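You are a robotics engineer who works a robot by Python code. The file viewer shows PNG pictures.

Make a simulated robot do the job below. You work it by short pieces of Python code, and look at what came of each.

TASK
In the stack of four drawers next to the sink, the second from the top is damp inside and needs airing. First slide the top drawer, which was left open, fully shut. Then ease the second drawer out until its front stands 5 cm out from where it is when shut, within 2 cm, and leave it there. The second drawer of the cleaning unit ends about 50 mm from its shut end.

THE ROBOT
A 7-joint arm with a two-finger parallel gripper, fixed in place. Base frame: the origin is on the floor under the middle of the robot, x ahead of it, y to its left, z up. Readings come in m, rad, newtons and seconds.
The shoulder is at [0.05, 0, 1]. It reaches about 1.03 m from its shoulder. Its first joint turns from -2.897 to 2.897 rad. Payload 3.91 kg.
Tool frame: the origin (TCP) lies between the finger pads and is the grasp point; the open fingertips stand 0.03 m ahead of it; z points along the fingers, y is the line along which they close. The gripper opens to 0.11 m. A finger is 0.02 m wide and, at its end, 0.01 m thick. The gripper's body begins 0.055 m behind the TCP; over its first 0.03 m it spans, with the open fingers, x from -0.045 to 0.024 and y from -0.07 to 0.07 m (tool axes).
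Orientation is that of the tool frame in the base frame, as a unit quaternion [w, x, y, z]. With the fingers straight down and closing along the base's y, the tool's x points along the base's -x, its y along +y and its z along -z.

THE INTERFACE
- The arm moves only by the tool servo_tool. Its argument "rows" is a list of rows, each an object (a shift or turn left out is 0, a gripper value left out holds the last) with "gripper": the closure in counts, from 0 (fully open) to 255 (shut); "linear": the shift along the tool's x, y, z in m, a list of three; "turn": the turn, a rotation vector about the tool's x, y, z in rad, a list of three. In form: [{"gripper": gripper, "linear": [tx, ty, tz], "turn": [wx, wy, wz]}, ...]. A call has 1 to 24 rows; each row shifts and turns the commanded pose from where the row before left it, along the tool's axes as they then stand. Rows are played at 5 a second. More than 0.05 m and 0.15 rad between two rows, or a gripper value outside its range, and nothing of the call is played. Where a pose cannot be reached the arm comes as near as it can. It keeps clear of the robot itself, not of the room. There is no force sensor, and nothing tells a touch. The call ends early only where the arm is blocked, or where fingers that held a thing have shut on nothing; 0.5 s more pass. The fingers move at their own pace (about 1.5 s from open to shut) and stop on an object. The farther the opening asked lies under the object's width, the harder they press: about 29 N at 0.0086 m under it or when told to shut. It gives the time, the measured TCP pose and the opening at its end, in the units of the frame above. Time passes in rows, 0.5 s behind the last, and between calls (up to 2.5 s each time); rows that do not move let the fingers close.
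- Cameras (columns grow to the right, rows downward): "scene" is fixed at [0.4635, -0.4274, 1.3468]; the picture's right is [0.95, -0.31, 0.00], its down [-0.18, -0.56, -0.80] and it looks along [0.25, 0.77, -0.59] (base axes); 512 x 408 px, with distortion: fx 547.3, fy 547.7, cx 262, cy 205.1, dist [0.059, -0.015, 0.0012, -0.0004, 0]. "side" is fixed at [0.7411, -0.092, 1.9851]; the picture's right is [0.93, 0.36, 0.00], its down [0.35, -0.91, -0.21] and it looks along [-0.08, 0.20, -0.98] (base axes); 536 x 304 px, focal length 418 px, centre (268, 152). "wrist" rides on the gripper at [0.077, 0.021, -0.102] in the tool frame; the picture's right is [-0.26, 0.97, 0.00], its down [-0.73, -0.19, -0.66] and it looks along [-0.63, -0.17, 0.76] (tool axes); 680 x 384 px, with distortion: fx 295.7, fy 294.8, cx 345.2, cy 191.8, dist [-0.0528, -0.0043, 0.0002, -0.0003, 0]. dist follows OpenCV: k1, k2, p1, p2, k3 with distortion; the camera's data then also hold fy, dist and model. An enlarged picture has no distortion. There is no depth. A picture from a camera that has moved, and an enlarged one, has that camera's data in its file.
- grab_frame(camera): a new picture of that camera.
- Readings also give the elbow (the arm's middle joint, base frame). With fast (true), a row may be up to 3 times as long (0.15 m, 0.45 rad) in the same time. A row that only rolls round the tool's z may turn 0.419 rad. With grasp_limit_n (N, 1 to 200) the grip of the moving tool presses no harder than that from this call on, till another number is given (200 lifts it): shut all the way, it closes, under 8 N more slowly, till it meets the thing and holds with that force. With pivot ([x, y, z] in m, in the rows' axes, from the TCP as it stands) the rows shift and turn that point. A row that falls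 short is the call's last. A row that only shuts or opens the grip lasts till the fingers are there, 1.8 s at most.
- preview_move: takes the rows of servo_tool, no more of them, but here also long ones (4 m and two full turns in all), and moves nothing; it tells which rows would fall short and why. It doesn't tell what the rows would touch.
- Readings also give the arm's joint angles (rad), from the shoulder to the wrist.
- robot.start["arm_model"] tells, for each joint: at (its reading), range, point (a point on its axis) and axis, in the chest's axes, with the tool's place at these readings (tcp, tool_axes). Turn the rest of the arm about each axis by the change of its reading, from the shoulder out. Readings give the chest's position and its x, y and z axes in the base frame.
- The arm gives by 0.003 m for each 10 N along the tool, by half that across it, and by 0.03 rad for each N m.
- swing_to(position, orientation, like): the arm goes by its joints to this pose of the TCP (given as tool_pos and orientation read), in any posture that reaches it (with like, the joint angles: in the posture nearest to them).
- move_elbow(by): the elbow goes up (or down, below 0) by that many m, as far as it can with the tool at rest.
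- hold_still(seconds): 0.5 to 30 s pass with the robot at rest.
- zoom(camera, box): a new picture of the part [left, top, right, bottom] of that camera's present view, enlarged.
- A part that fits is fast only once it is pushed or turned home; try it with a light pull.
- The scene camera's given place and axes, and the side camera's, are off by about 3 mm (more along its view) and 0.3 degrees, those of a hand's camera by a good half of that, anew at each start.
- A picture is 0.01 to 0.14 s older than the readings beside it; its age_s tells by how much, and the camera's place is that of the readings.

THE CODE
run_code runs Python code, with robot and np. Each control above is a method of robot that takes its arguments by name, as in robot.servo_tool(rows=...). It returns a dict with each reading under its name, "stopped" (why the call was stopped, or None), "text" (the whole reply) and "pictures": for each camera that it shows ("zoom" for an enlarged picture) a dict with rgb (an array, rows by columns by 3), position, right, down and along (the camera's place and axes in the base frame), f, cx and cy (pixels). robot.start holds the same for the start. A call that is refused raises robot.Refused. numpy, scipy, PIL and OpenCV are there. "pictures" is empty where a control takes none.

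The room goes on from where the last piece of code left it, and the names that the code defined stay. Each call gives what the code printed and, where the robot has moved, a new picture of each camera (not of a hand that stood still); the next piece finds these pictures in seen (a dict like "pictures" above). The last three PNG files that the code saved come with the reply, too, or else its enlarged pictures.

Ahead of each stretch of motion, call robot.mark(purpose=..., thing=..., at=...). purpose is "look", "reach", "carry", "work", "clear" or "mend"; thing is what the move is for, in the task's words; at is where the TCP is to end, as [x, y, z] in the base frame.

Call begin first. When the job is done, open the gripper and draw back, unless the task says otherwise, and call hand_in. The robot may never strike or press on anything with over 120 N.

Request:
begin()

```text
The code runs in /workdir/runs/start0.
time: 0.0
tool_pos: [0.5985, 0.1395, 0.9447]
orientation: [0.0, 0.002, 1.0, -0.001]
gripper_width: 0.11
joint angles: [-0.182, 0.461, 0.089, 1.758, -0.049, 0.925, 0.291]
elbow: [0.271, 0.0423, 1.3573]
chest position: [-0.0012, 0.0007, 1.0003]
chest axes: [[1.0, -0.0004, -0.0001], [0.0004, 1.0, 0.0], [0.0001, 0.0, 1.0]]
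at 0 s; pictures: scene, wrist, side
```

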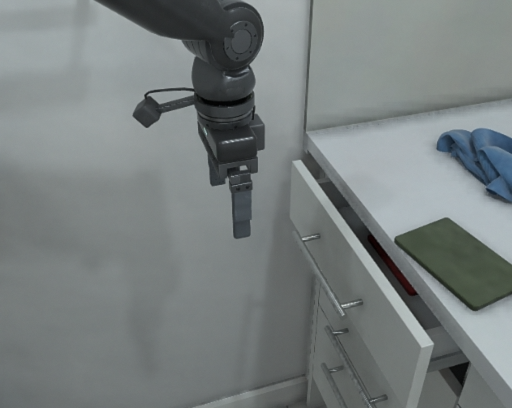

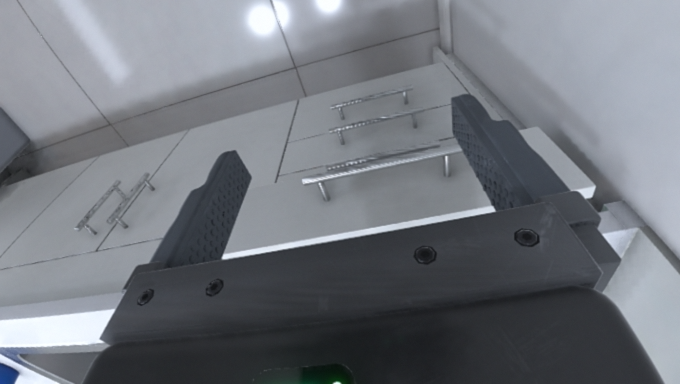

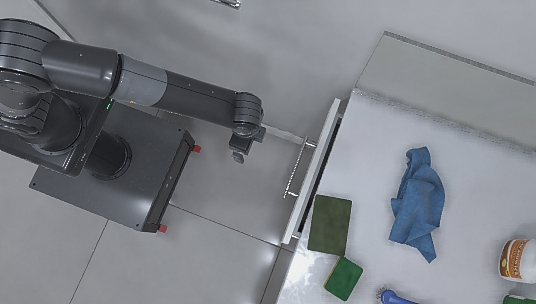

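```python
import numpy as np, cv2
from PIL import Image
print({k:v for k,v in robot.start.items() if k!='pictures'})
for k,p in robot.start['pictures'].items():
    print(k,{a:b for a,b in p.items() if a!='rgb'})
z1=robot.zoom(camera='scene',box=[270,140,490,408])
z2=robot.zoom(camera='side',box=[240,80,380,260])
z3=robot.zoom(camera='wrist',box=[270,60,500,220])
for z in (z1,z2,z3):
    p=z['pictures']['zoom'];print(p['rgb'].shape,{a:b for a,b in p.items() if a!='rgb'})
```

```text
{'stopped': None, 'text': 'time: 0.0\ntool_pos: [0.5985, 0.1395, 0.9447]\norientation: [0.0, 0.002, 1.0, -0.001]\ngripper_width: 0.11\njoint angles: [-0.182, 0.461, 0.089, 1.758, -0.049, 0.925, 0.291]\nelbow: [0.271, 0.0423, 1.3573]\nchest position: [-0.0012, 0.0007, 1.0003]\nchest axes: [[1.0, -0.0004, -0.0001], [0.0004, 1.0, 0.0], [0.0001, 0.0, 1.0]]', 'time': 0.0, 'tool_pos': [0.5985, 0.1395, 0.9447], 'orientation': [0.0, 0.002, 1.0, -0.001], 'gripper_width': 0.11, 'joint angles': [-0.182, 0.461, 0.089, 1.758, -0.049, 0.925, 0.291], 'elbow': [0.271, 0.0423, 1.3573], 'chest position': [-0.0012, 0.0007, 1.0003], 'chest axes': [[1.0, -0.0004, -0.0001], [0.0004, 1.0, 0.0], [0.0001, 0.0, 1.0]], 'arm_model': {'at': [-0.18117, 0.46164, 0.08936, 1.75702, -0.04974, 0.92502, 0.29164], 'range': [[-2.86234, 2.86234], [-1.46608, 2.05949], [-2.56563, 2.56563], [0.03491, 2.56563], [-2.86234, 2.86234], [-2.00713, 2.00713], [-3.00197, 3.00197]], 'point': [[0.0499, 0.0, -0.1798], [0.0499, 0.0, 0.0002], [0.1051, 0.0101, 0.1131], [0.268, 0.0435, 0.3587], [0.3893, 0.0778, 0.3133], [0.5974, 0.1402, 0.1497], [0.5974, 0.1402, 0.0797]], 'axis': [[0.0001, 0.0, -1.0], [-0.1802, 0.9836, 0.0], [0.4381, 0.0802, 0.8954], [-0.2581, 0.9653, 0.0398], [0.7651, 0.2294, -0.6016], [-0.2871, 0.9579, 0.0001], [0.0002, 0.0002, -1.0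]], 'slides': [False, False, False, False, False, False, False], 'tcp': [0.5975, 0.1402, -0.0553], 'tool_axes': [[-1.0, 0.0005, -0.0002], [0.0005, 1.0, 0.0002], [0.0002, 0.0002, -1.0]]}}
scene {'position': array([ 0.4635, -0.4274,  1.3468]), 'right': array([ 0.952 , -0.3062,  0.    ]), 'down': array([-0.1817, -0.5649, -0.8049]), 'along': array([ 0.2465,  0.7662, -0.5934]), 'f': 547.3, 'cx': 262.0, 'cy': 205.1, 'fy': 547.7, 'dist': array([ 0.059 , -0.015 ,  0.0012, -0.0004,  0.    ]), 'model': 'radial', 'age_s': 0.033}
wrist {'position': array([0.5205, 0.16  , 1.0454]), 'right': array([2.593e-01, 9.658e-01, 5.000e-04]), 'down': array([ 0.7281, -0.1958,  0.6568]), 'along': array([ 0.6345, -0.1699, -0.754 ]), 'f': 295.7, 'cx': 345.2, 'cy': 191.8, 'fy': 294.8, 'dist': array([-0.0528, -0.0043,  0.0002, -0.0003,  0.    ]), 'model': 'radial', 'age_s': 0.032}
side {'position': array([ 0.7411, -0.092 ,  1.9851]), 'right': array([0.9346, 0.3557, 0.    ]), 'down': array([ 0.3474, -0.9129, -0.2143]), 'along': array([-0.0762,  0.2002, -0.9768]), 'f': 417.6, 'cx': 268.0, 'cy': 152.0, 'age_s': 0.03}
(410, 512, 3) {'position': array([ 0.4635, -0.4274,  1.3468]), 'right': array([ 0.952 , -0.3062,  0.    ]), 'down': array([-0.1817, -0.5649, -0.8049]), 'along': array([ 0.2465,  0.7662, -0.5934]), 'f': 842.7, 'cx': 113.2, 'cy': 100.1, 'age_s': 0.033}
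(304, 536, 3) {'position': array([ 0.7411, -0.092 ,  1.9851]), 'right': array([0.9346, 0.3557, 0.    ]), 'down': array([ 0.3474, -0.9129, -0.2143]), 'along': array([-0.0762,  0.2002, -0.9768]), 'f': 705.3, 'cx': 197.1, 'cy': 121.6, 'age_s': 0.03}
(385, 680, 3) {'position': array([0.5205, 0.16  , 1.0454]), 'right': array([2.593e-01, 9.658e-01, 5.000e-04]), 'down': array([ 0.7281, -0.1958,  0.6568]), 'along': array([ 0.6345, -0.1699, -0.754 ]), 'f': 690.7, 'cx': 242.8, 'cy': 317.7, 'age_s': 0.032}
at 0 s; pictures: 002_zoom.png, 003_zoom.png, 004_zoom.png
```

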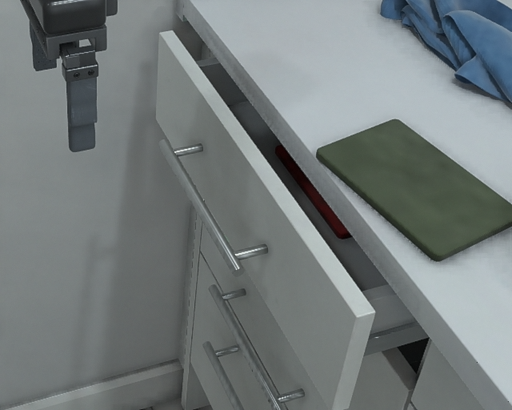

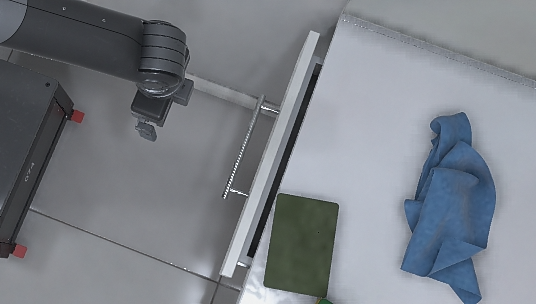

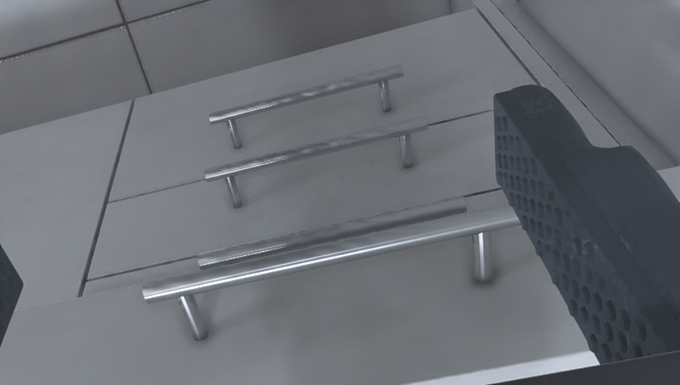

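```python
Z={}
def zm(name,cam,box,scale=2):
    p=robot.zoom(camera=cam,box=box)['pictures']['zoom']
    q=dict(p); 
    im=cv2.resize(p['rgb'],None,fx=scale,fy=scale,interpolation=cv2.INTER_CUBIC)
    q['rgb']=im;q['f']=p['f']*scale;q['cx']=p['cx']*scale;q['cy']=p['cy']*scale
    Z[name]=q; Image.fromarray(im).save(name+'.png'); print(name,im.shape,q['f'],q['cx'],q['cy']); return q
def ray(p,u,v):
    if 'dist' in p:
        K=np.array([[p['f'],0,p['cx']],[0,p.get('fy',p['f']),p['cy']],[0,0,1]])
        x,y=cv2.undistortPoints(np.array([[[u,v]]],float),K,np.array(p['dist']))[0,0]
    else: x,y=(u-p['cx'])/p['f'],(v-p['cy'])/p['f']
    d=x*p['right']+y*p['down']+p['along']; return np.array(p['position']),d/np.linalg.norm(d)
def tri(*rs):
    A=np.zeros((3,3));b=np.zeros(3)
    for o,d in rs:
        M=np.eye(3)-np.outer(d,d);A+=M;b+=M@o
    P=np.linalg.solve(A,b)
    return P.round(4),[round(float(np.linalg.norm(np.cross(P-o,d))),4) for o,d in rs]
def hit(r,ax,val):
    o,d=r;return (o+d*(val-o[ax])/d[ax]).round(4)
def proj(p,P):
    q=np.array(P)-p['position'];c=np.array([q@p['right'],q@p['down'],q@p['along']])
    if 'dist' in p:
        K=np.array([[p['f'],0,p['cx']],[0,p.get('fy',p['f']),p['cy']],[0,0,1]])
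        return cv2.projectPoints(c[None],np.zeros(3),np.zeros(3),K,np.array(p['dist']))[0].ravel()
    return np.array([p['cx']+p['f']*c[0]/c[2],p['cy']+p['f']*c[1]/c[2]])
zm('s1','scene',[280,220,460,408])
zm('t1','side',[260,90,360,250])
zm('w1','wrist',[280,75,480,215])
```

```text
s1 (820, 1024, 3) 2407.8 40.0 -65.0
t1 (608, 1072, 3) 1587.0 376.4 235.6
w1 (770, 1360, 3) 1589.6 487.0 643.0
at 0 s; pictures: s1.png, t1.png, w1.png
```

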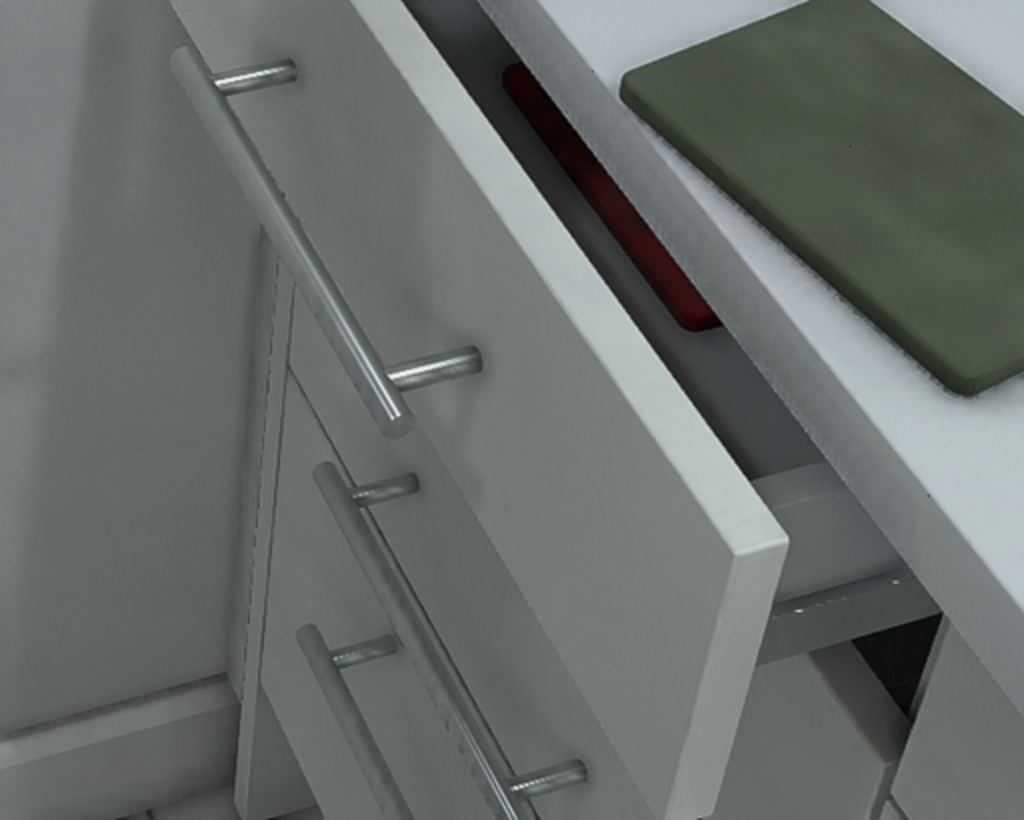

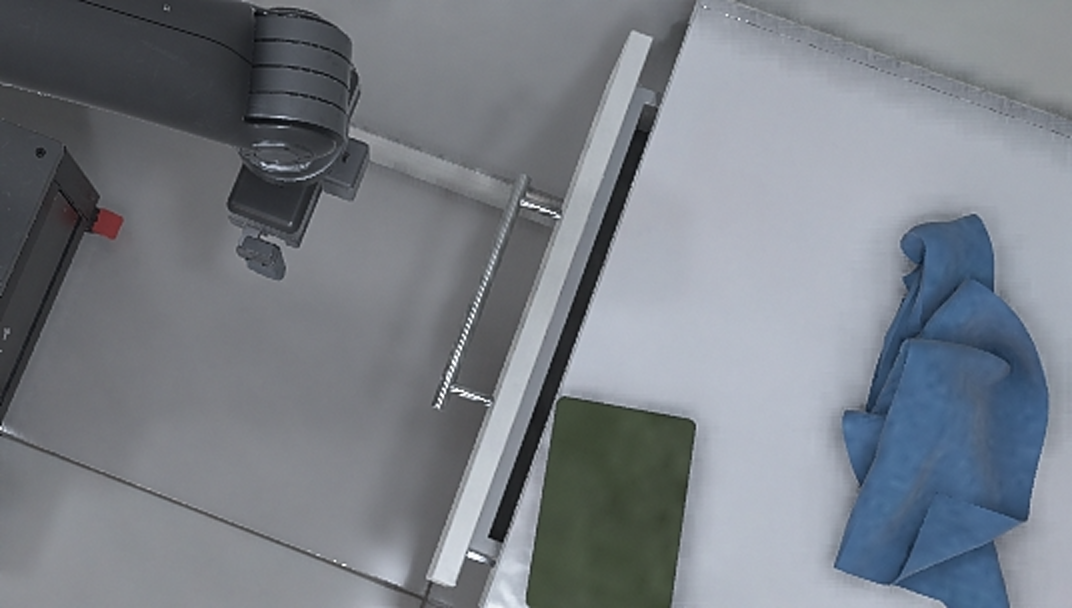

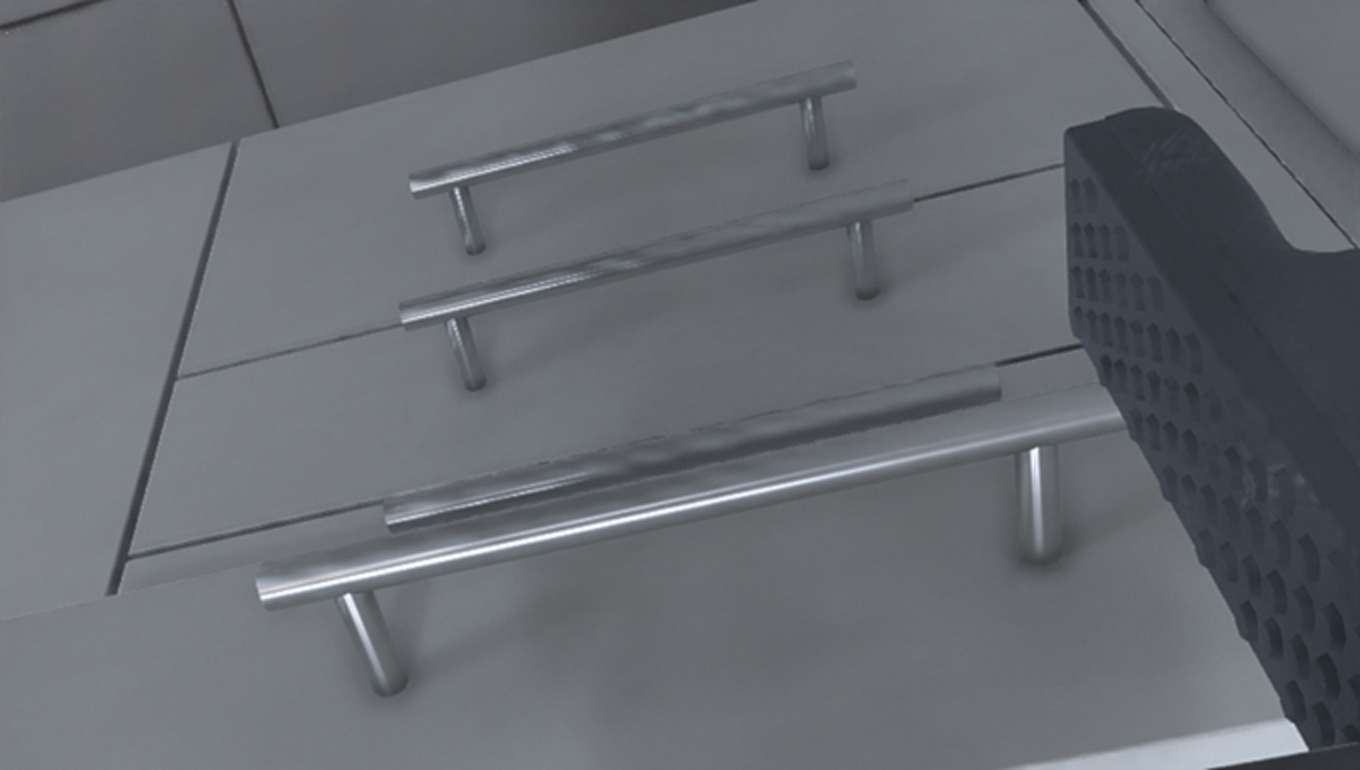

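```python
s,t,w=Z['s1'],Z['t1'],Z['w1']
print('h1 near end',tri(ray(s,398,424),ray(t,438,407),ray(w,262,588)))
print('h1 far end',tri(ray(s,182,57),ray(t,523,176)))
print('h1 near post base',tri(ray(s,477,359),ray(t,491,402),ray(w,390,682)))
print('h1 far post base',tri(ray(s,294,70),ray(t,561,215),ray(w,1041,549)))
print('h2 far end',tri(ray(s,323,470),ray(w,999,383)))
print('h3 far end',tri(ray(s,306,631),ray(w,911,195)))
print('h3 far post base',tri(ray(s,393,644),ray(w,866,290)))
print('top front corner near',tri(ray(s,736,554),ray(t,427,578)))
print('top back corner near',tri(ray(s,788,541),ray(t,455,586)))
S0=robot.start['pictures']
print('top front corner far',tri(ray(S0['scene'],292,162),ray(t,632,31)))
print('top back corner far',tri(ray(S0['scene'],300.5,160),ray(t,653,37)))
```

```text
h1 near end (array([0.7379, 0.0484, 0.7528]), [0.0012, 0.0019, 0.0021])
h1 far end (array([0.7381, 0.2479, 0.752 ]), [0.0008, 0.0008])
h1 near post base (array([0.7756, 0.0676, 0.7513]), [0.0014, 0.0012, 0.0014])
h1 far post base (array([0.7768, 0.2282, 0.7497]), [0.0014, 0.0012, 0.002])
h2 far end (array([0.8386, 0.2465, 0.5257]), [0.0381, 0.0381])
h3 far end (array([0.8396, 0.2508, 0.3866]), [0.0281, 0.0281])
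h3 far post base (array([0.8728, 0.2248, 0.3981]), [0.029, 0.029])
top front corner near (array([ 0.7747, -0.0764,  0.8206]), [0.0015, 0.0015])
top back corner near (array([ 0.7949, -0.0737,  0.815 ]), [0.0004, 0.0004])
top front corner far (array([0.7778, 0.3707, 0.814 ]), [0.0003, 0.0003])
top back corner far (array([0.7947, 0.3716, 0.8146]), [0.0004, 0.0004])
at 0 s; pictures: none, as the robot has not moved
```

```python
print('h3 far end',tri(ray(s,323,470),ray(w,911,195)))
print('h3 far post',tri(ray(s,415,483),ray(w,866,290)))
print('h3 near post',tri(ray(s,583,771),ray(w,473,381)))
print('h4 far end',tri(ray(s,306,631),ray(w,855,74)))
print('h4 far post',tri(ray(s,393,644),ray(w,819,161)))
for x in (0.80,0.805,0.81,0.815,0.82):
    print(x,hit(ray(w,999,383),0,x),hit(ray(w,386,515),0,x))
print('gap 3/4',[hit(ray(w,180,377),0,x) for x in (0.85,0.855)])
print('gap 2/3',[hit(ray(w,130,557),0,x) for x in (0.85,0.855)])
print('2 top near corner',hit(ray(s,886,765),1,-0.075), hit(ray(s,808,655),0,0.85))
print('1 bottom near corner',hit(ray(s,712,815),1,-0.075))
print('counter corner',tri(ray(S0['scene'],307,132),ray(t,697,2)))
zm('s2','scene',[400,310,512,408])
zm('s3','scene',[270,110,370,210])
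```

```text
h3 far end (array([0.8168, 0.2449, 0.488 ]), [0.0003, 0.0003])
h3 far post (array([0.8533, 0.2247, 0.4876]), [0.0012, 0.0012])
h3 near post (array([0.854 , 0.0655, 0.4869]), [0.0015, 0.0015])
h4 far end (array([0.8164, 0.2444, 0.3715]), [0.0002, 0.0002])
h4 far post (array([0.8534, 0.2248, 0.3701]), [0.0012, 0.0012])
0.8 [0.8    0.2408 0.6435] [0.8    0.0523 0.6422]
0.805 [0.805  0.2423 0.6363] [0.805  0.0504 0.635 ]
0.81 [0.81   0.2437 0.6291] [0.81   0.0485 0.6278]
0.815 [0.815  0.2452 0.6219] [0.815  0.0465 0.6206]
0.82 [0.82   0.2466 0.6147] [0.82   0.0446 0.6134]
gap 3/4 [array([ 0.85  , -0.0705,  0.43  ]), array([ 0.855 , -0.074 ,  0.4206])]
gap 2/3 [array([ 0.85  , -0.0709,  0.5608]), array([ 0.855 , -0.0744,  0.5534])]
2 top near corner [ 0.8573 -0.075   0.6852] [ 0.85   -0.0379  0.6966]
1 bottom near corner [ 0.7947 -0.075   0.6873]
counter corner (array([0.8142, 0.3925, 0.8586]), [0.0002, 0.0002])
s2 (820, 1024, 3) 4620.8 -1105.8 -872.0
s3 (820, 1024, 3) 4489.8 36.8 778.6
at 0 s; pictures: s2.png, s3.png
```

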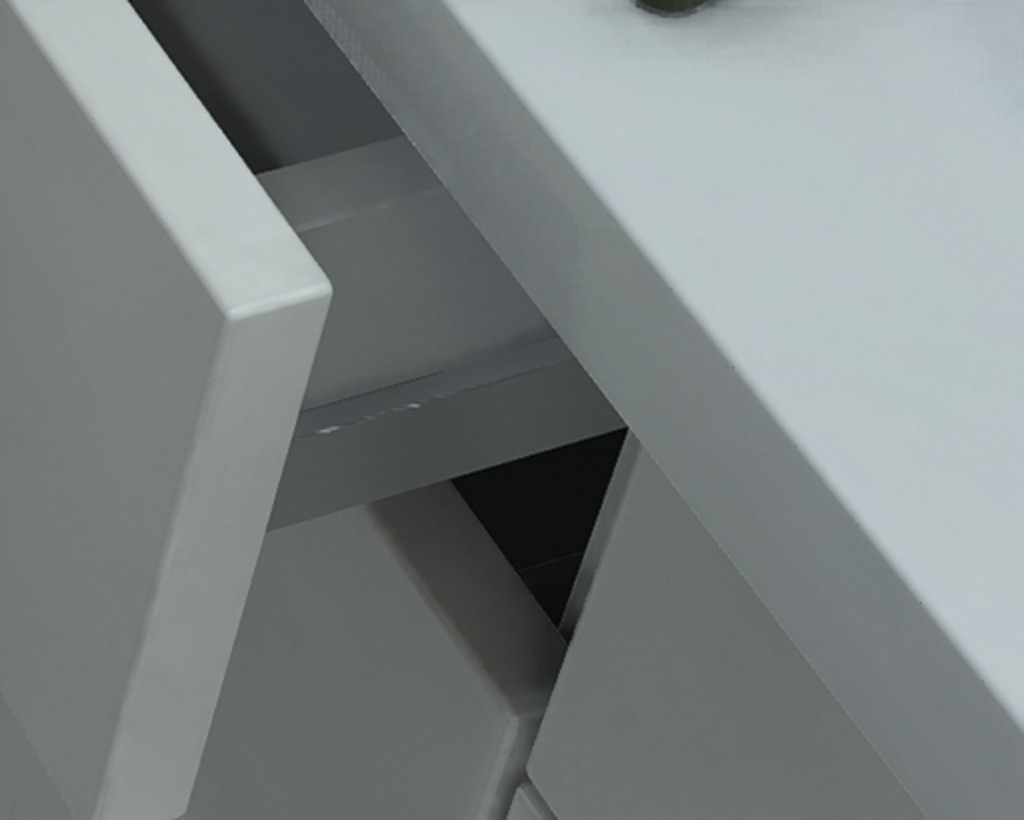

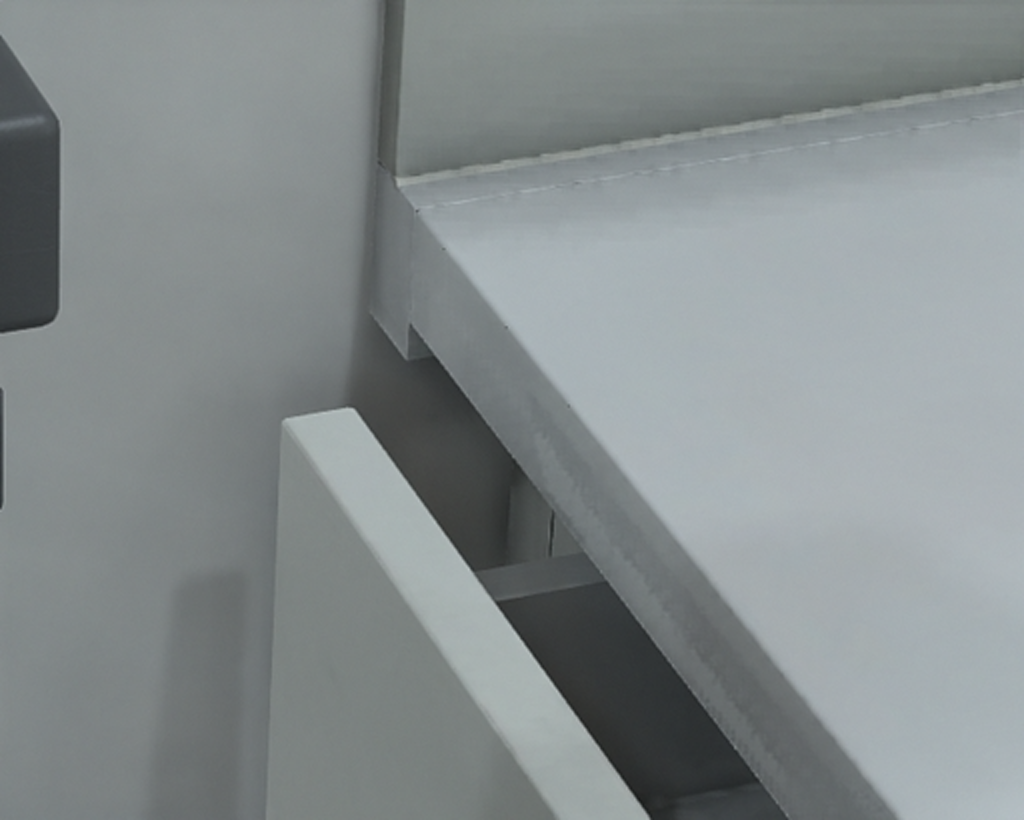

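```python
from scipy.spatial.transform import Rotation as Rot, Slerp
from scipy.optimize import least_squares
am=robot.start['arm_model']; chest=np.array([0,0,1.0])
def fk(q,pts=False):
    R=np.eye(3);T=np.zeros(3);P=[]
    for i in range(7):
        a=np.array(am['axis'][i]);a/=np.linalg.norm(a);p=np.array(am['point'][i])
        P.append(R@p+T+chest)
        Ri=Rot.from_rotvec(a*(q[i]-am['at'][i])).as_matrix()
        T=R@(p-Ri@p)+T;R=R@Ri
    out=(R@np.array(am['tcp'])+T+chest,R@np.array(am['tool_axes']).T)
    return out+(P,) if pts else out
def q2R(q): return Rot.from_quat([q[1],q[2],q[3],q[0]]).as_matrix()
def R2q(R): x,y,z,w_=Rot.from_matrix(R).as_quat(); return [w_,x,y,z]
def Rg(a,sg=1):
    z=np.array([np.cos(a),0,-np.sin(a)]);x=np.array([0,sg,0.]);return np.c_[x,np.cross(z,x),z]
def ik(p,R,q0):
    def f(q):
        P,RR=fk(q);return np.r_[(P-p)*100,Rot.from_matrix(RR@R.T).as_rotvec()*30,(q-q0)*0.1*np.array([1,1,2,1,1,.3,.3])]
    r=np.array(am['range']);return least_squares(f,q0,bounds=(r[:,0],r[:,1])).x
def mkrows(p,R,poses,grips=None):
    rows=[]
    for i,(p2,R2) in enumerate(poses):
        r={'linear':(R.T@(np.array(p2)-p)).tolist(),'turn':Rot.from_matrix(R.T@R2).as_rotvec().tolist()}
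        if grips is not None and grips[i] is not None: r['gripper']=int(grips[i])
        rows.append(r);p,R=np.array(p2),R2
    return rows
q0=np.array(am['at']);p0=np.array(robot.start['tool_pos']);R0=q2R(robot.start['orientation'])
A=np.radians(12)
for sg in (1,-1):
    RG=Rg(A,sg)
    pre=np.array([0.738,0.147,0.752])-RG[:,2]*0.065
    q1=ik(pre,RG,np.array([-.18,.6,.09,1.8,0,-.8,.29+sg*1.5]));print(sg,pre,q1.round(2))
    for P in ([.807,.147,.754],[.807,.146,.622],[.70,.146,.63]): print('  ',ik(np.array(P),RG,q1).round(2))
    N=18
    ss=[(lambda u:0.5*u+0.5*(3*u*u-2*u**3))(i/N) for i in range(1,N+1)]
    poses=[fk(q0+(q1-q0)*u) for u in ss]
    print(np.array([p for p,_ in poses]).round(3)[::2])
    rows=mkrows(p0,R0,poses)
    print(max(np.linalg.norm(r['turn']) for r in rows))
    print(robot.preview_move(rows=rows)['text'])
```

```text
1 [0.67442041 0.147      0.76551426] [-0.24  0.98  0.1   2.07  0.32 -1.3   1.46]
   [-0.19  1.11  0.09  1.67  0.28 -1.02  1.39]
   [-0.19  1.4   0.08  1.45  0.25 -1.09  1.42]
   [-0.23  1.31  0.09  1.79  0.27 -1.35  1.47]
[[0.606 0.146 0.932]
 [0.626 0.162 0.9  ]
 [0.65  0.178 0.865]
 [0.672 0.189 0.831]
 [0.689 0.193 0.803]
 [0.698 0.189 0.783]
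 [0.698 0.177 0.771]
 [0.69  0.164 0.766]
 [0.679 0.152 0.765]]
0.1427619773524646
every row is in reach
-1 [0.67442041 0.147      0.76551426] [-0.24  0.98  0.1   2.07  0.32 -1.3  -1.68]
   [-0.19  1.11  0.09  1.67  0.28 -1.02 -1.75]
   [-0.2   1.4   0.08  1.45  0.25 -1.09 -1.72]
   [-0.23  1.31  0.09  1.79  0.27 -1.34 -1.67]
[[0.606 0.146 0.932]
 [0.626 0.162 0.9  ]
 [0.65  0.178 0.865]
 [0.672 0.189 0.831]
 [0.689 0.193 0.803]
 [0.698 0.189 0.783]
 [0.698 0.177 0.771]
 [0.69  0.164 0.766]
 [0.679 0.152 0.765]]
0.14987438384850824
every row is in reach
at 0 s; pictures: scene, wrist, side
```

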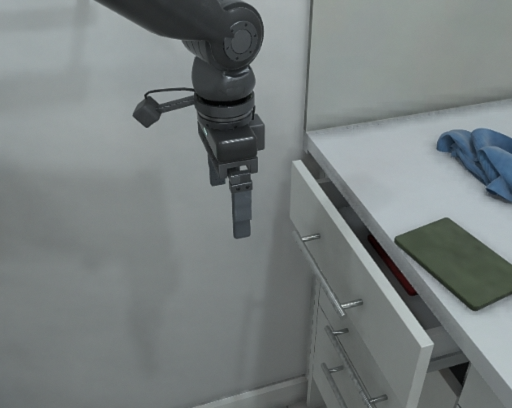

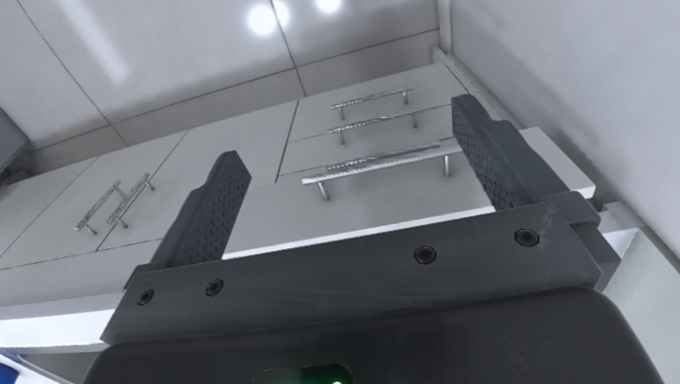

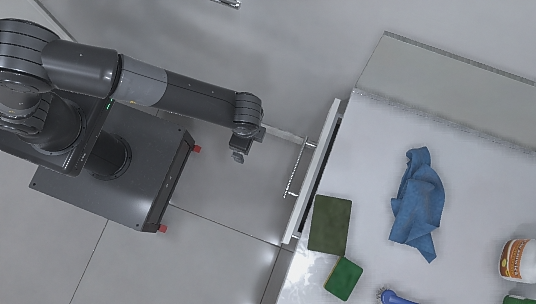

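```python
RG=Rg(A,1); zt=RG[:,2]
H1=np.array([0.738,0.147,0.752])
pre=H1-zt*0.065
q1=ik(pre,RG,np.array([-.18,.6,.09,1.8,0,-.8,1.79]))
N=18
ss=[(lambda u:0.5*u+0.5*(3*u*u-2*u**3))(i/N) for i in range(1,N+1)]
poses=[]
for u in ss:
    q=q0+(q1-q0)*u; p=p0+(pre-p0)*u
    def f(v):
        qq=q.copy();qq[[0,1,3]]=v;return fk(qq)[0]-p
    q[[0,1,3]]=least_squares(f,q[[0,1,3]]).x
    poses.append((p,fk(q)[1]))
poses[-1]=(pre,RG)
rows=mkrows(p0,R0,poses,[round(140*u) for u in ss])
print(max(np.linalg.norm(r['turn']) for r in rows))
pv=robot.preview_move(rows=rows)['text'];print(pv)
if 'every row is in reach' in pv:
    robot.mark(purpose='reach',thing='top drawer handle',at=(H1-zt*0.008).tolist())
    r=robot.servo_tool(rows=rows);print(r['text'])
```

```text
0.1375080993495223
every row is in reach
time: 4.2
tool_pos: [0.6739, 0.1477, 0.7645]
orientation: [0.444, 0.548, 0.549, 0.448]
gripper_width: 0.05
joint angles: [0.003, 1.03, 0.37, 2.07, 0.246, -1.361, 1.244]
elbow: [0.4272, 0.0134, 1.1842]
joints allow a turn about the tool's z of: [3.142, -6.109]
chest position: [-0.0012, 0.0007, 1.0003]
chest axes: [[1.0, -0.0004, -0.0001], [0.0004, 1.0, 0.0], [0.0001, 0.0, 1.0]]
at 4 s; pictures: scene, wrist, side
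```

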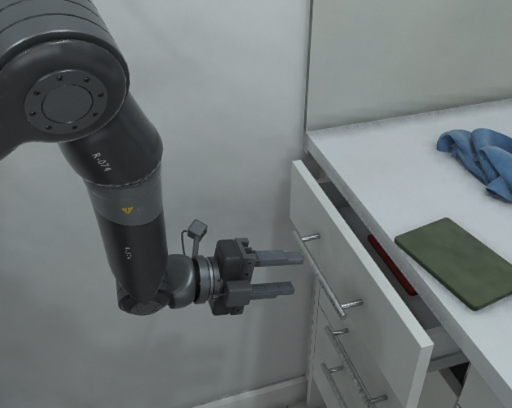

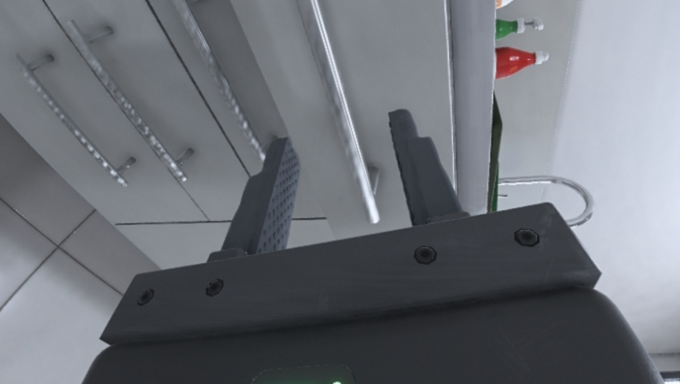

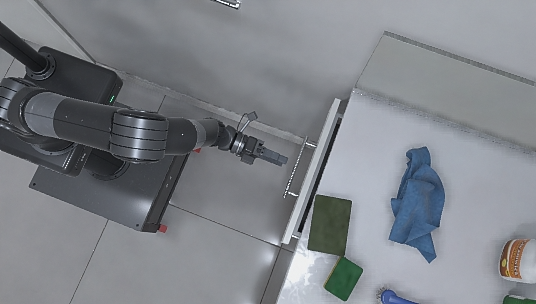

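```python
def overlay(p,pts,name,sc=2):
    im=cv2.resize(p['rgb'],None,fx=sc,fy=sc,interpolation=cv2.INTER_CUBIC).copy()
    for P in pts:
        u=proj(p,P)*sc
        if np.all(np.abs(u)<5000): cv2.circle(im,(int(round(u[0])),int(round(u[1]))),2,(255,0,0),-1)
    Image.fromarray(im).save(name)
W1=robot.grab_frame(camera='wrist')['pictures']['wrist']
pts=[[x,y,z] for x,z in ((.738,.752),(.8165,.62),(.8165,.488),(.8165,.371)) for y in np.linspace(.046,.246,9)]
overlay(W1,pts,'o.png')
```

```text
at 4 s; pictures: o.png
```

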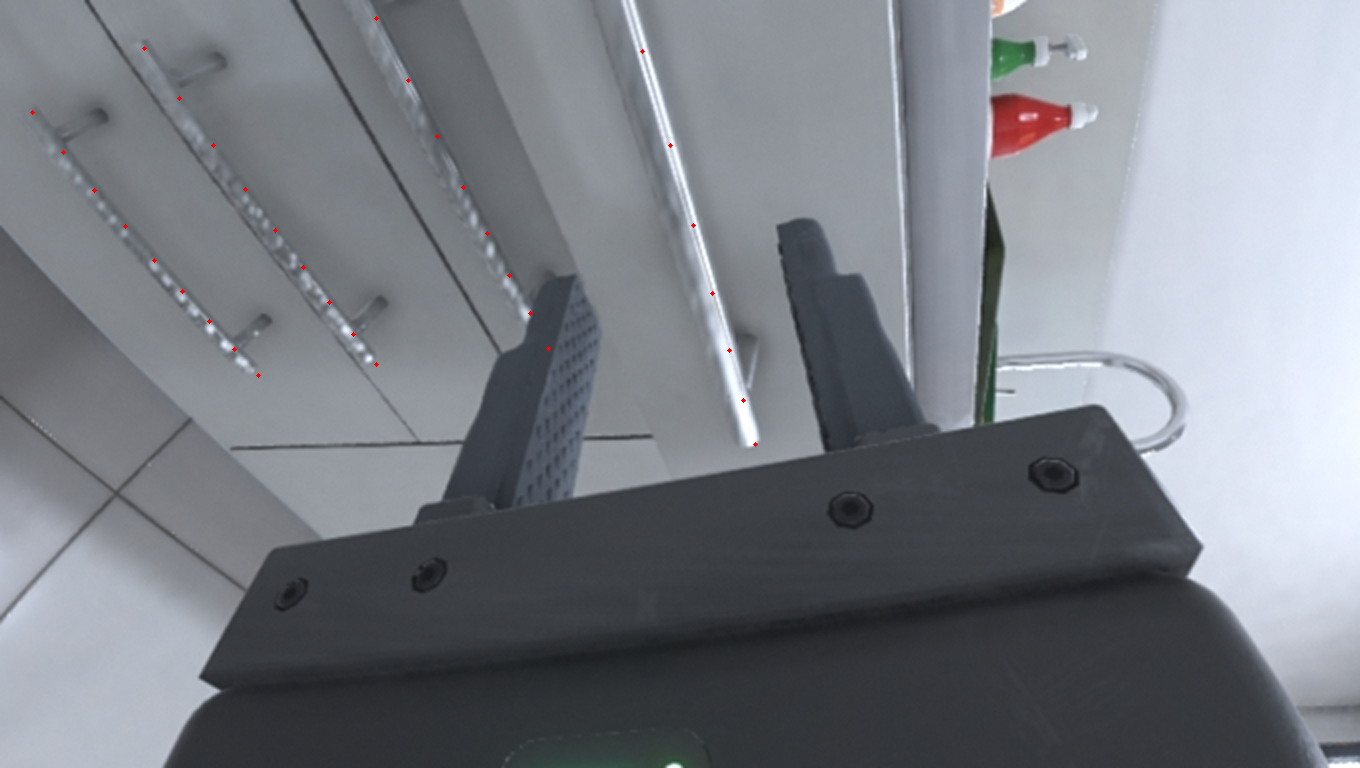

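```python
cur=pre.copy()
def go(points,grips=None,**kw):
    global cur
    rows=mkrows(cur,RG,[(np.array(p),RG) for p in points],grips)
    r=robot.servo_tool(rows=rows,**kw);cur=np.array(points[-1]);print(r['text'],r['stopped'],'\ncmd',cur.round(4));return r
H1=np.array([0.738,0.147,0.7512])
g1=H1-zt*0.008
pts=[cur+(g1-cur)*u for u in (0.3,0.62,0.87,1)]+[g1]
r=go(pts,[140,150,160,170,255])
```

```text
time: 6.0
tool_pos: [0.7294, 0.1481, 0.754]
orientation: [0.445, 0.548, 0.549, 0.448]
gripper_width: 0.0117
joint angles: [0.003, 1.087, 0.354, 1.901, 0.227, -1.248, 1.222]
elbow: [0.4395, 0.012, 1.163]
joints allow a turn about the tool's z of: [3.142, -5.76]
chest position: [-0.0012, 0.0007, 1.0003]
chest axes: [[1.0, -0.0004, -0.0001], [0.0004, 1.0, 0.0], [0.0001, 0.0, 1.0]] None 
cmd [0.7302 0.147  0.7529]
at 6 s; pictures: scene, wrist, side
```

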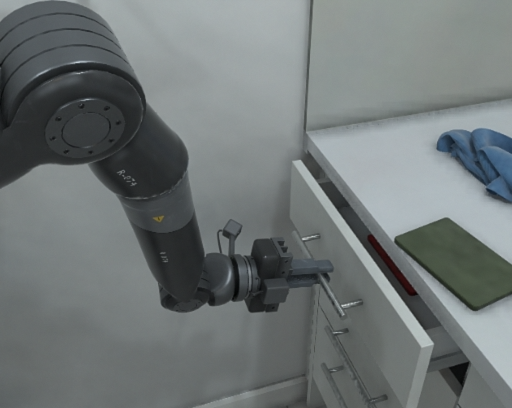

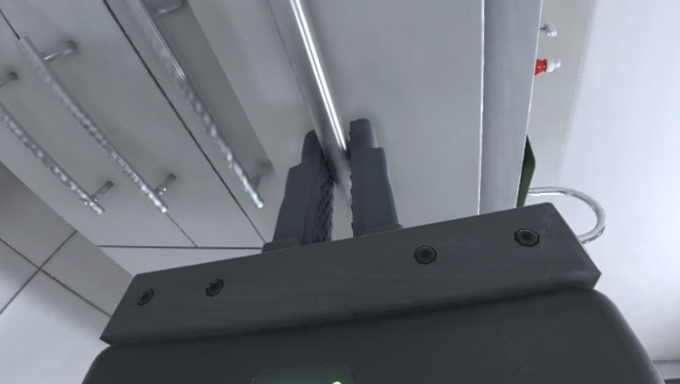

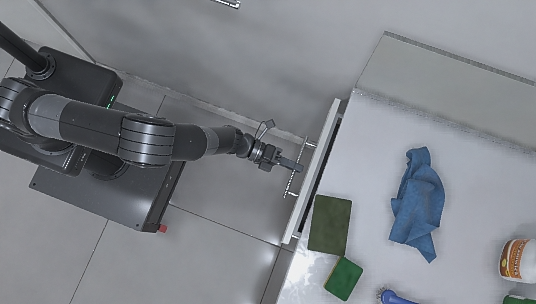

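```python
Wg1=seen['wrist']
end1=g1+np.array([0.082,0,0])
robot.mark(purpose='work',thing='top drawer',at=end1.tolist())
r=go([g1+np.array([d,0,0]) for d in (.005,.014,.026,.038,.050,.060,.068,.074,.078,.082)])
```

```text
time: 8.3
tool_pos: [0.8102, 0.1479, 0.7525]
orientation: [0.444, 0.549, 0.55, 0.447]
gripper_width: 0.0117
joint angles: [0.002, 1.148, 0.342, 1.656, 0.223, -1.065, 1.182]
elbow: [0.4483, 0.0135, 1.1389]
joints allow a turn about the tool's z of: [3.142, -6.283]
chest position: [-0.0014, 0.0007, 1.0003]
chest axes: [[1.0, -0.0004, 0.0001], [0.0004, 1.0, 0.0], [-0.0001, 0.0, 1.0]] None 
cmd [0.8122 0.147  0.7529]
at 8 s; pictures: scene, wrist, side
```

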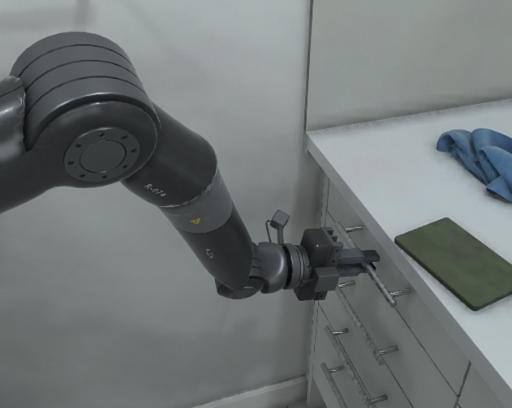

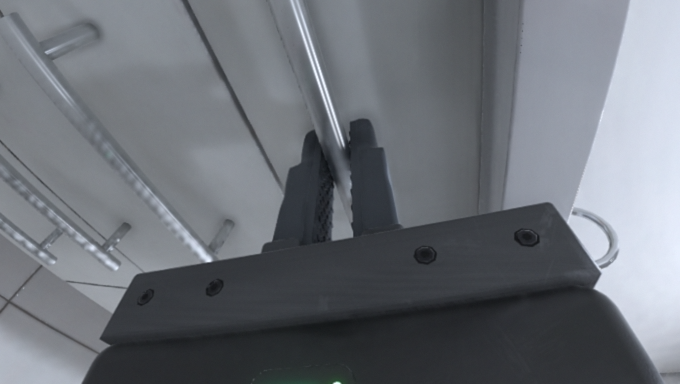

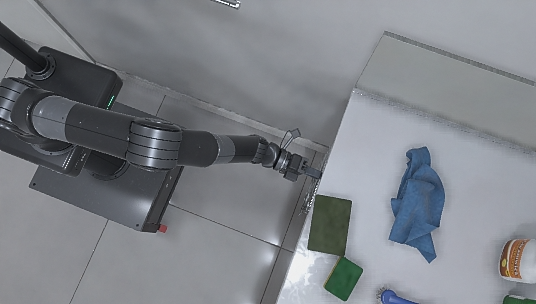

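```python
zm('s4','scene',[420,330,500,408])
zm('s5','scene',[310,200,480,408])
zm('s6','scene',[295,150,375,250]);
```

```text
s4 (820, 1024, 3) 5819.6 -1567.2 -1308.2
s5 (820, 1024, 3) 2176.0 -5.8 20.4
s6 (820, 1024, 3) 4489.8 -86.0 451.2
at 8 s; pictures: s4.png, s5.png, s6.png
```

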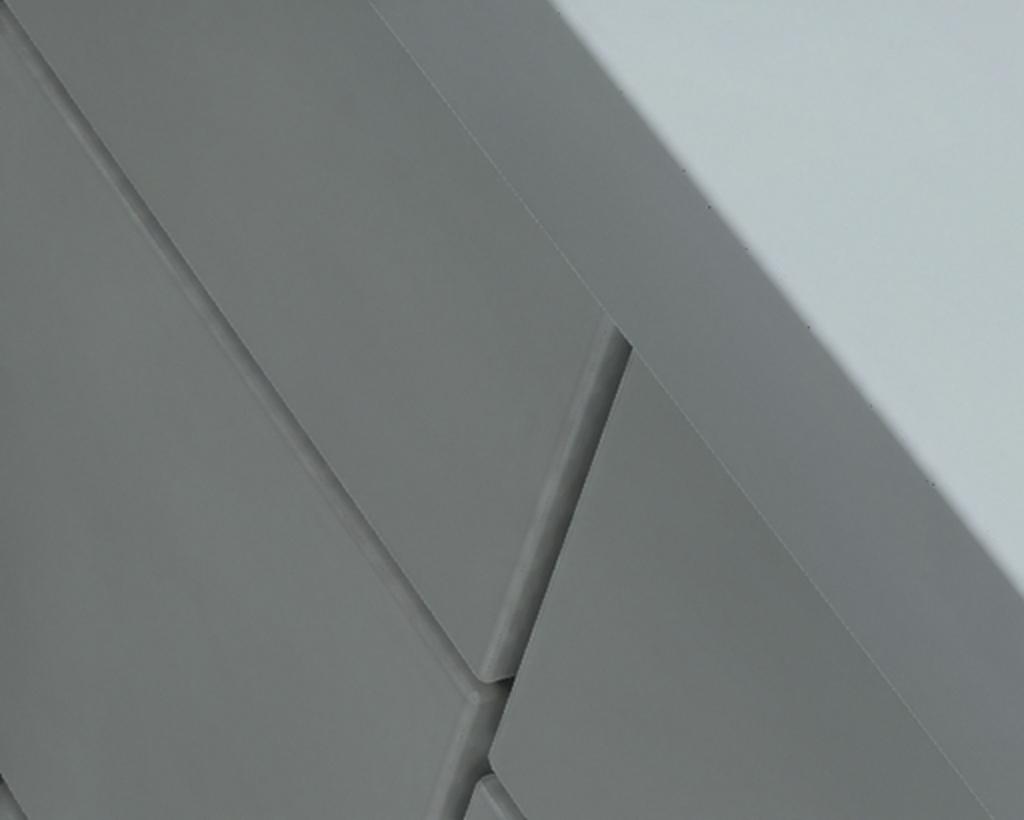

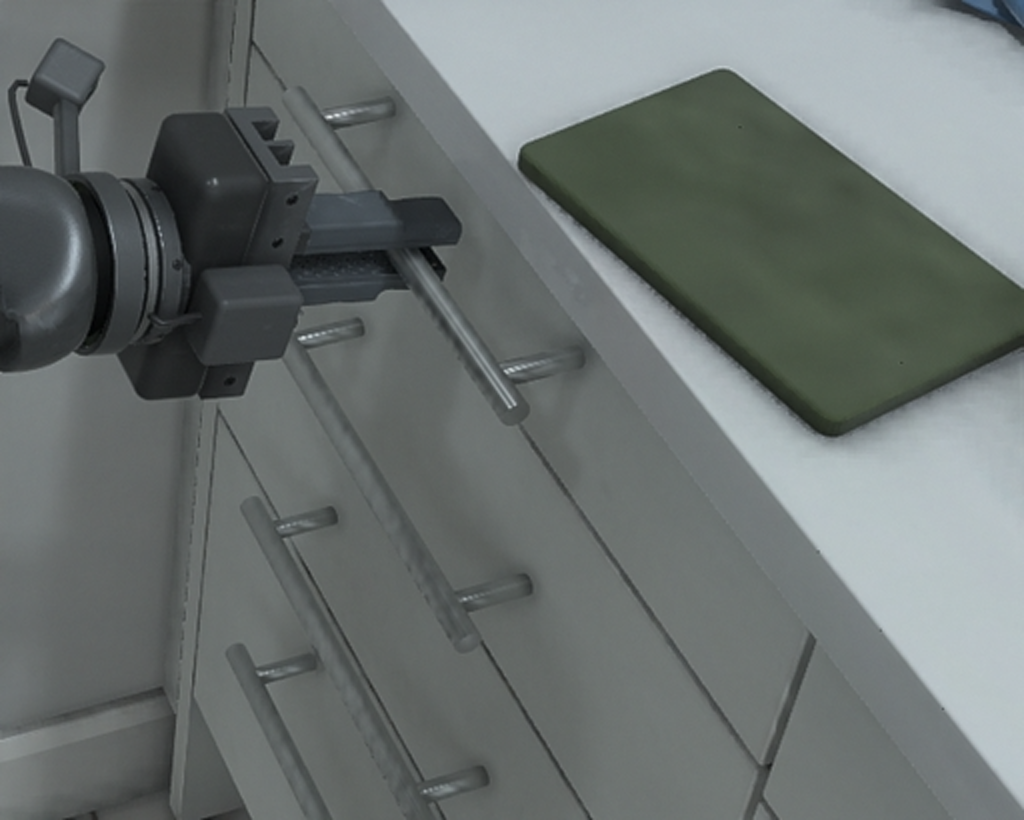

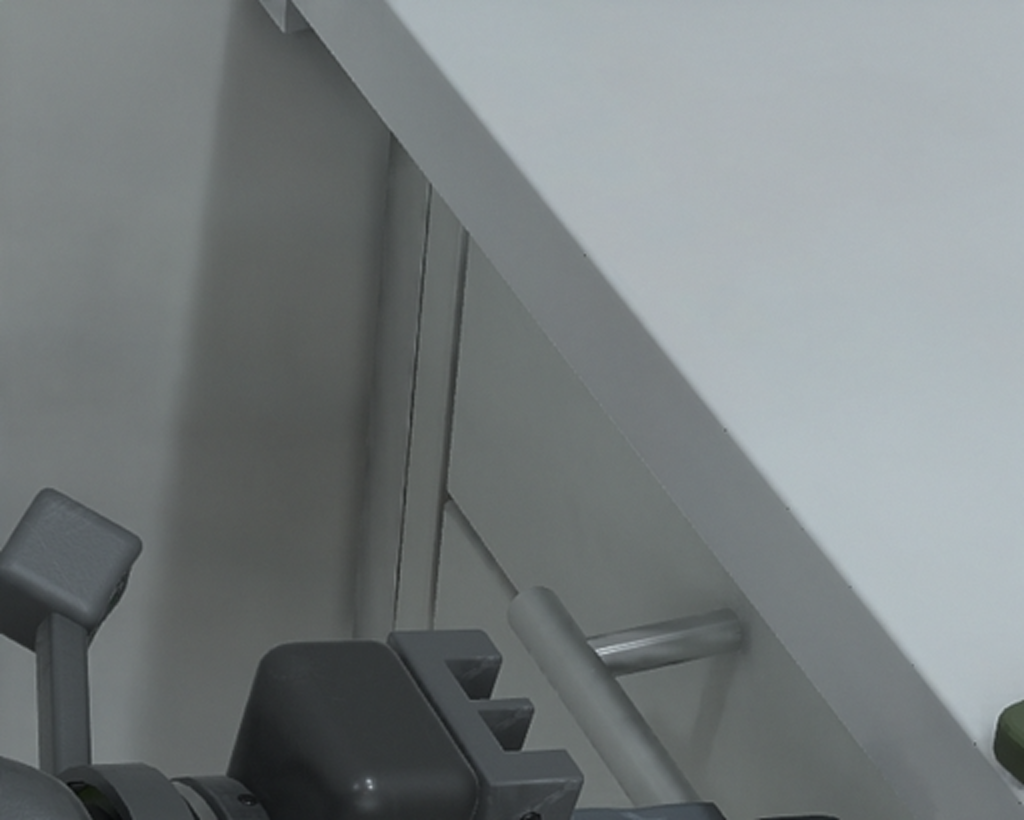

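```python
H2=np.array([0.818,0.146,0.6195]); g2=H2-zt*0.008
back=cur-zt*0.054
robot.mark(purpose='clear',thing='top drawer handle',at=back.tolist())
c=cur.copy()
r=go([c,c-zt*0.012,c-zt*0.034,back],[150,150,150,150])
assert r['stopped'] is None and r['gripper_width']>0.04 and r['tool_pos'][0]<0.763
robot.mark(purpose='reach',thing='second drawer handle',at=g2.tolist())
r=go([[.754,.147,.745],[.751,.147,.715],[.750,.1465,.682],[.751,.146,.653],[.756,.146,.635],g2-zt*0.042,g2-zt*0.026,g2-zt*0.010,g2])
```

```text
time: 10.4
tool_pos: [0.7577, 0.1476, 0.7638]
orientation: [0.444, 0.549, 0.55, 0.447]
gripper_width: 0.0457
joint angles: [0.01, 1.08, 0.358, 1.833, 0.232, -1.173, 1.201]
elbow: [0.438, 0.011, 1.1625]
joints allow a turn about the tool's z of: [3.142, -5.76]
chest position: [-0.0012, 0.0007, 1.0003]
chest axes: [[1.0, -0.0004, -0.0001], [0.0004, 1.0, 0.0], [0.0001, 0.0, 1.0]] None 
cmd [0.7594 0.147  0.7641]
time: 12.6
tool_pos: [0.8088, 0.147, 0.6211]
orientation: [0.444, 0.549, 0.55, 0.447]
gripper_width: 0.0457
joint angles: [-0.04, 1.429, 0.295, 1.442, 0.148, -1.122, 1.236]
elbow: [0.4698, 0.0281, 1.0231]
joints allow a turn about the tool's z of: [2.793, -5.934]
chest position: [-0.0012, 0.0007, 1.0003]
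chest axes: [[1.0, -0.0004, -0.0001], [0.0004, 1.0, 0.0], [0.0001, 0.0, 1.0]] None 
cmd [0.8102 0.146  0.6212]
at 13 s; pictures: scene, wrist, side
```

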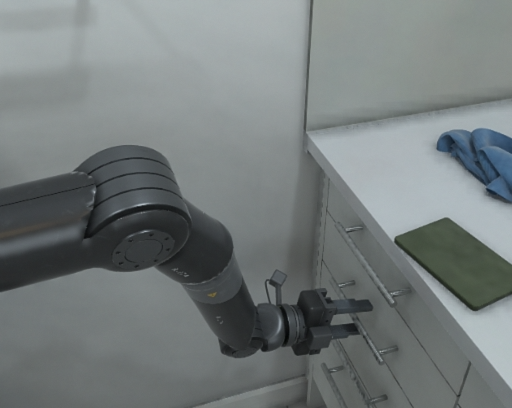

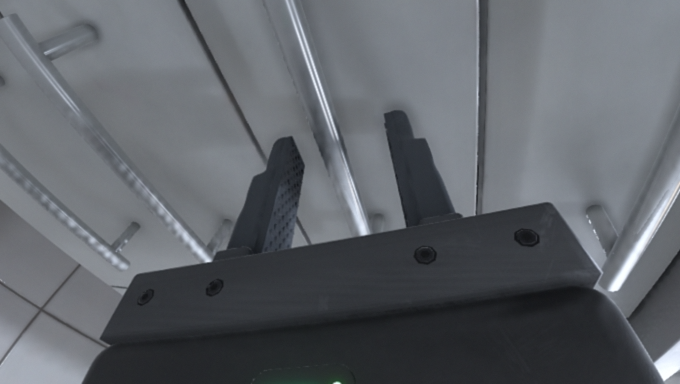

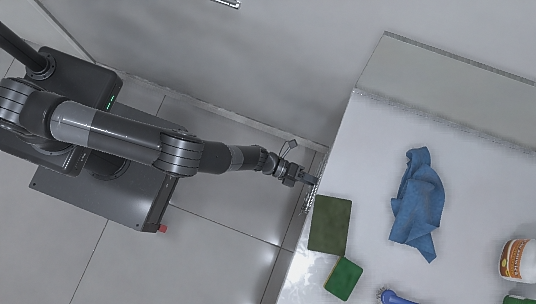

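```python
r=go([g2],[255]); xg=r['tool_pos'][0]
assert 0.008<r['gripper_width']<0.015
end2=g2-np.array([0.0505,0,0])
robot.mark(purpose='work',thing='second drawer',at=end2.tolist())
r=go([g2-np.array([d,0,0]) for d in (.003,.009,.017,.025,.033,.040,.045,.0485,.0505)])
print('travel',xg-r['tool_pos'][0])
zm('s7','scene',[310,200,480,408]);
```

```text
time: 14.4
tool_pos: [0.8094, 0.1482, 0.62]
orientation: [0.443, 0.549, 0.55, 0.447]
gripper_width: 0.012
joint angles: [-0.04, 1.431, 0.295, 1.44, 0.148, -1.121, 1.236]
elbow: [0.47, 0.027, 1.0207]
joints allow a turn about the tool's z of: [2.793, -5.934]
chest position: [-0.001, 0.0008, 1.0003]
chest axes: [[1.0, -0.0004, -0.0004], [0.0004, 1.0, -0.0001], [0.0004, 0.0001, 1.0]] None 
cmd [0.8102 0.146  0.6212]
time: 16.6
tool_pos: [0.7603, 0.1474, 0.6195]
orientation: [0.443, 0.549, 0.55, 0.447]
gripper_width: 0.012
joint angles: [-0.033, 1.398, 0.3, 1.599, 0.145, -1.244, 1.25]
elbow: [0.469, 0.0242, 1.0349]
joints allow a turn about the tool's z of: [2.793, -4.712]
chest position: [-0.0009, 0.0008, 1.0003]
chest axes: [[1.0, -0.0004, -0.0005], [0.0004, 1.0, -0.0001], [0.0005, 0.0001, 1.0]] None 
cmd [0.7597 0.146  0.6212]
travel 0.04910000000000003
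s7 (820, 1024, 3) 2176.0 -5.8 20.4
at 17 s; pictures: scene, wrist, side, s7.png
```

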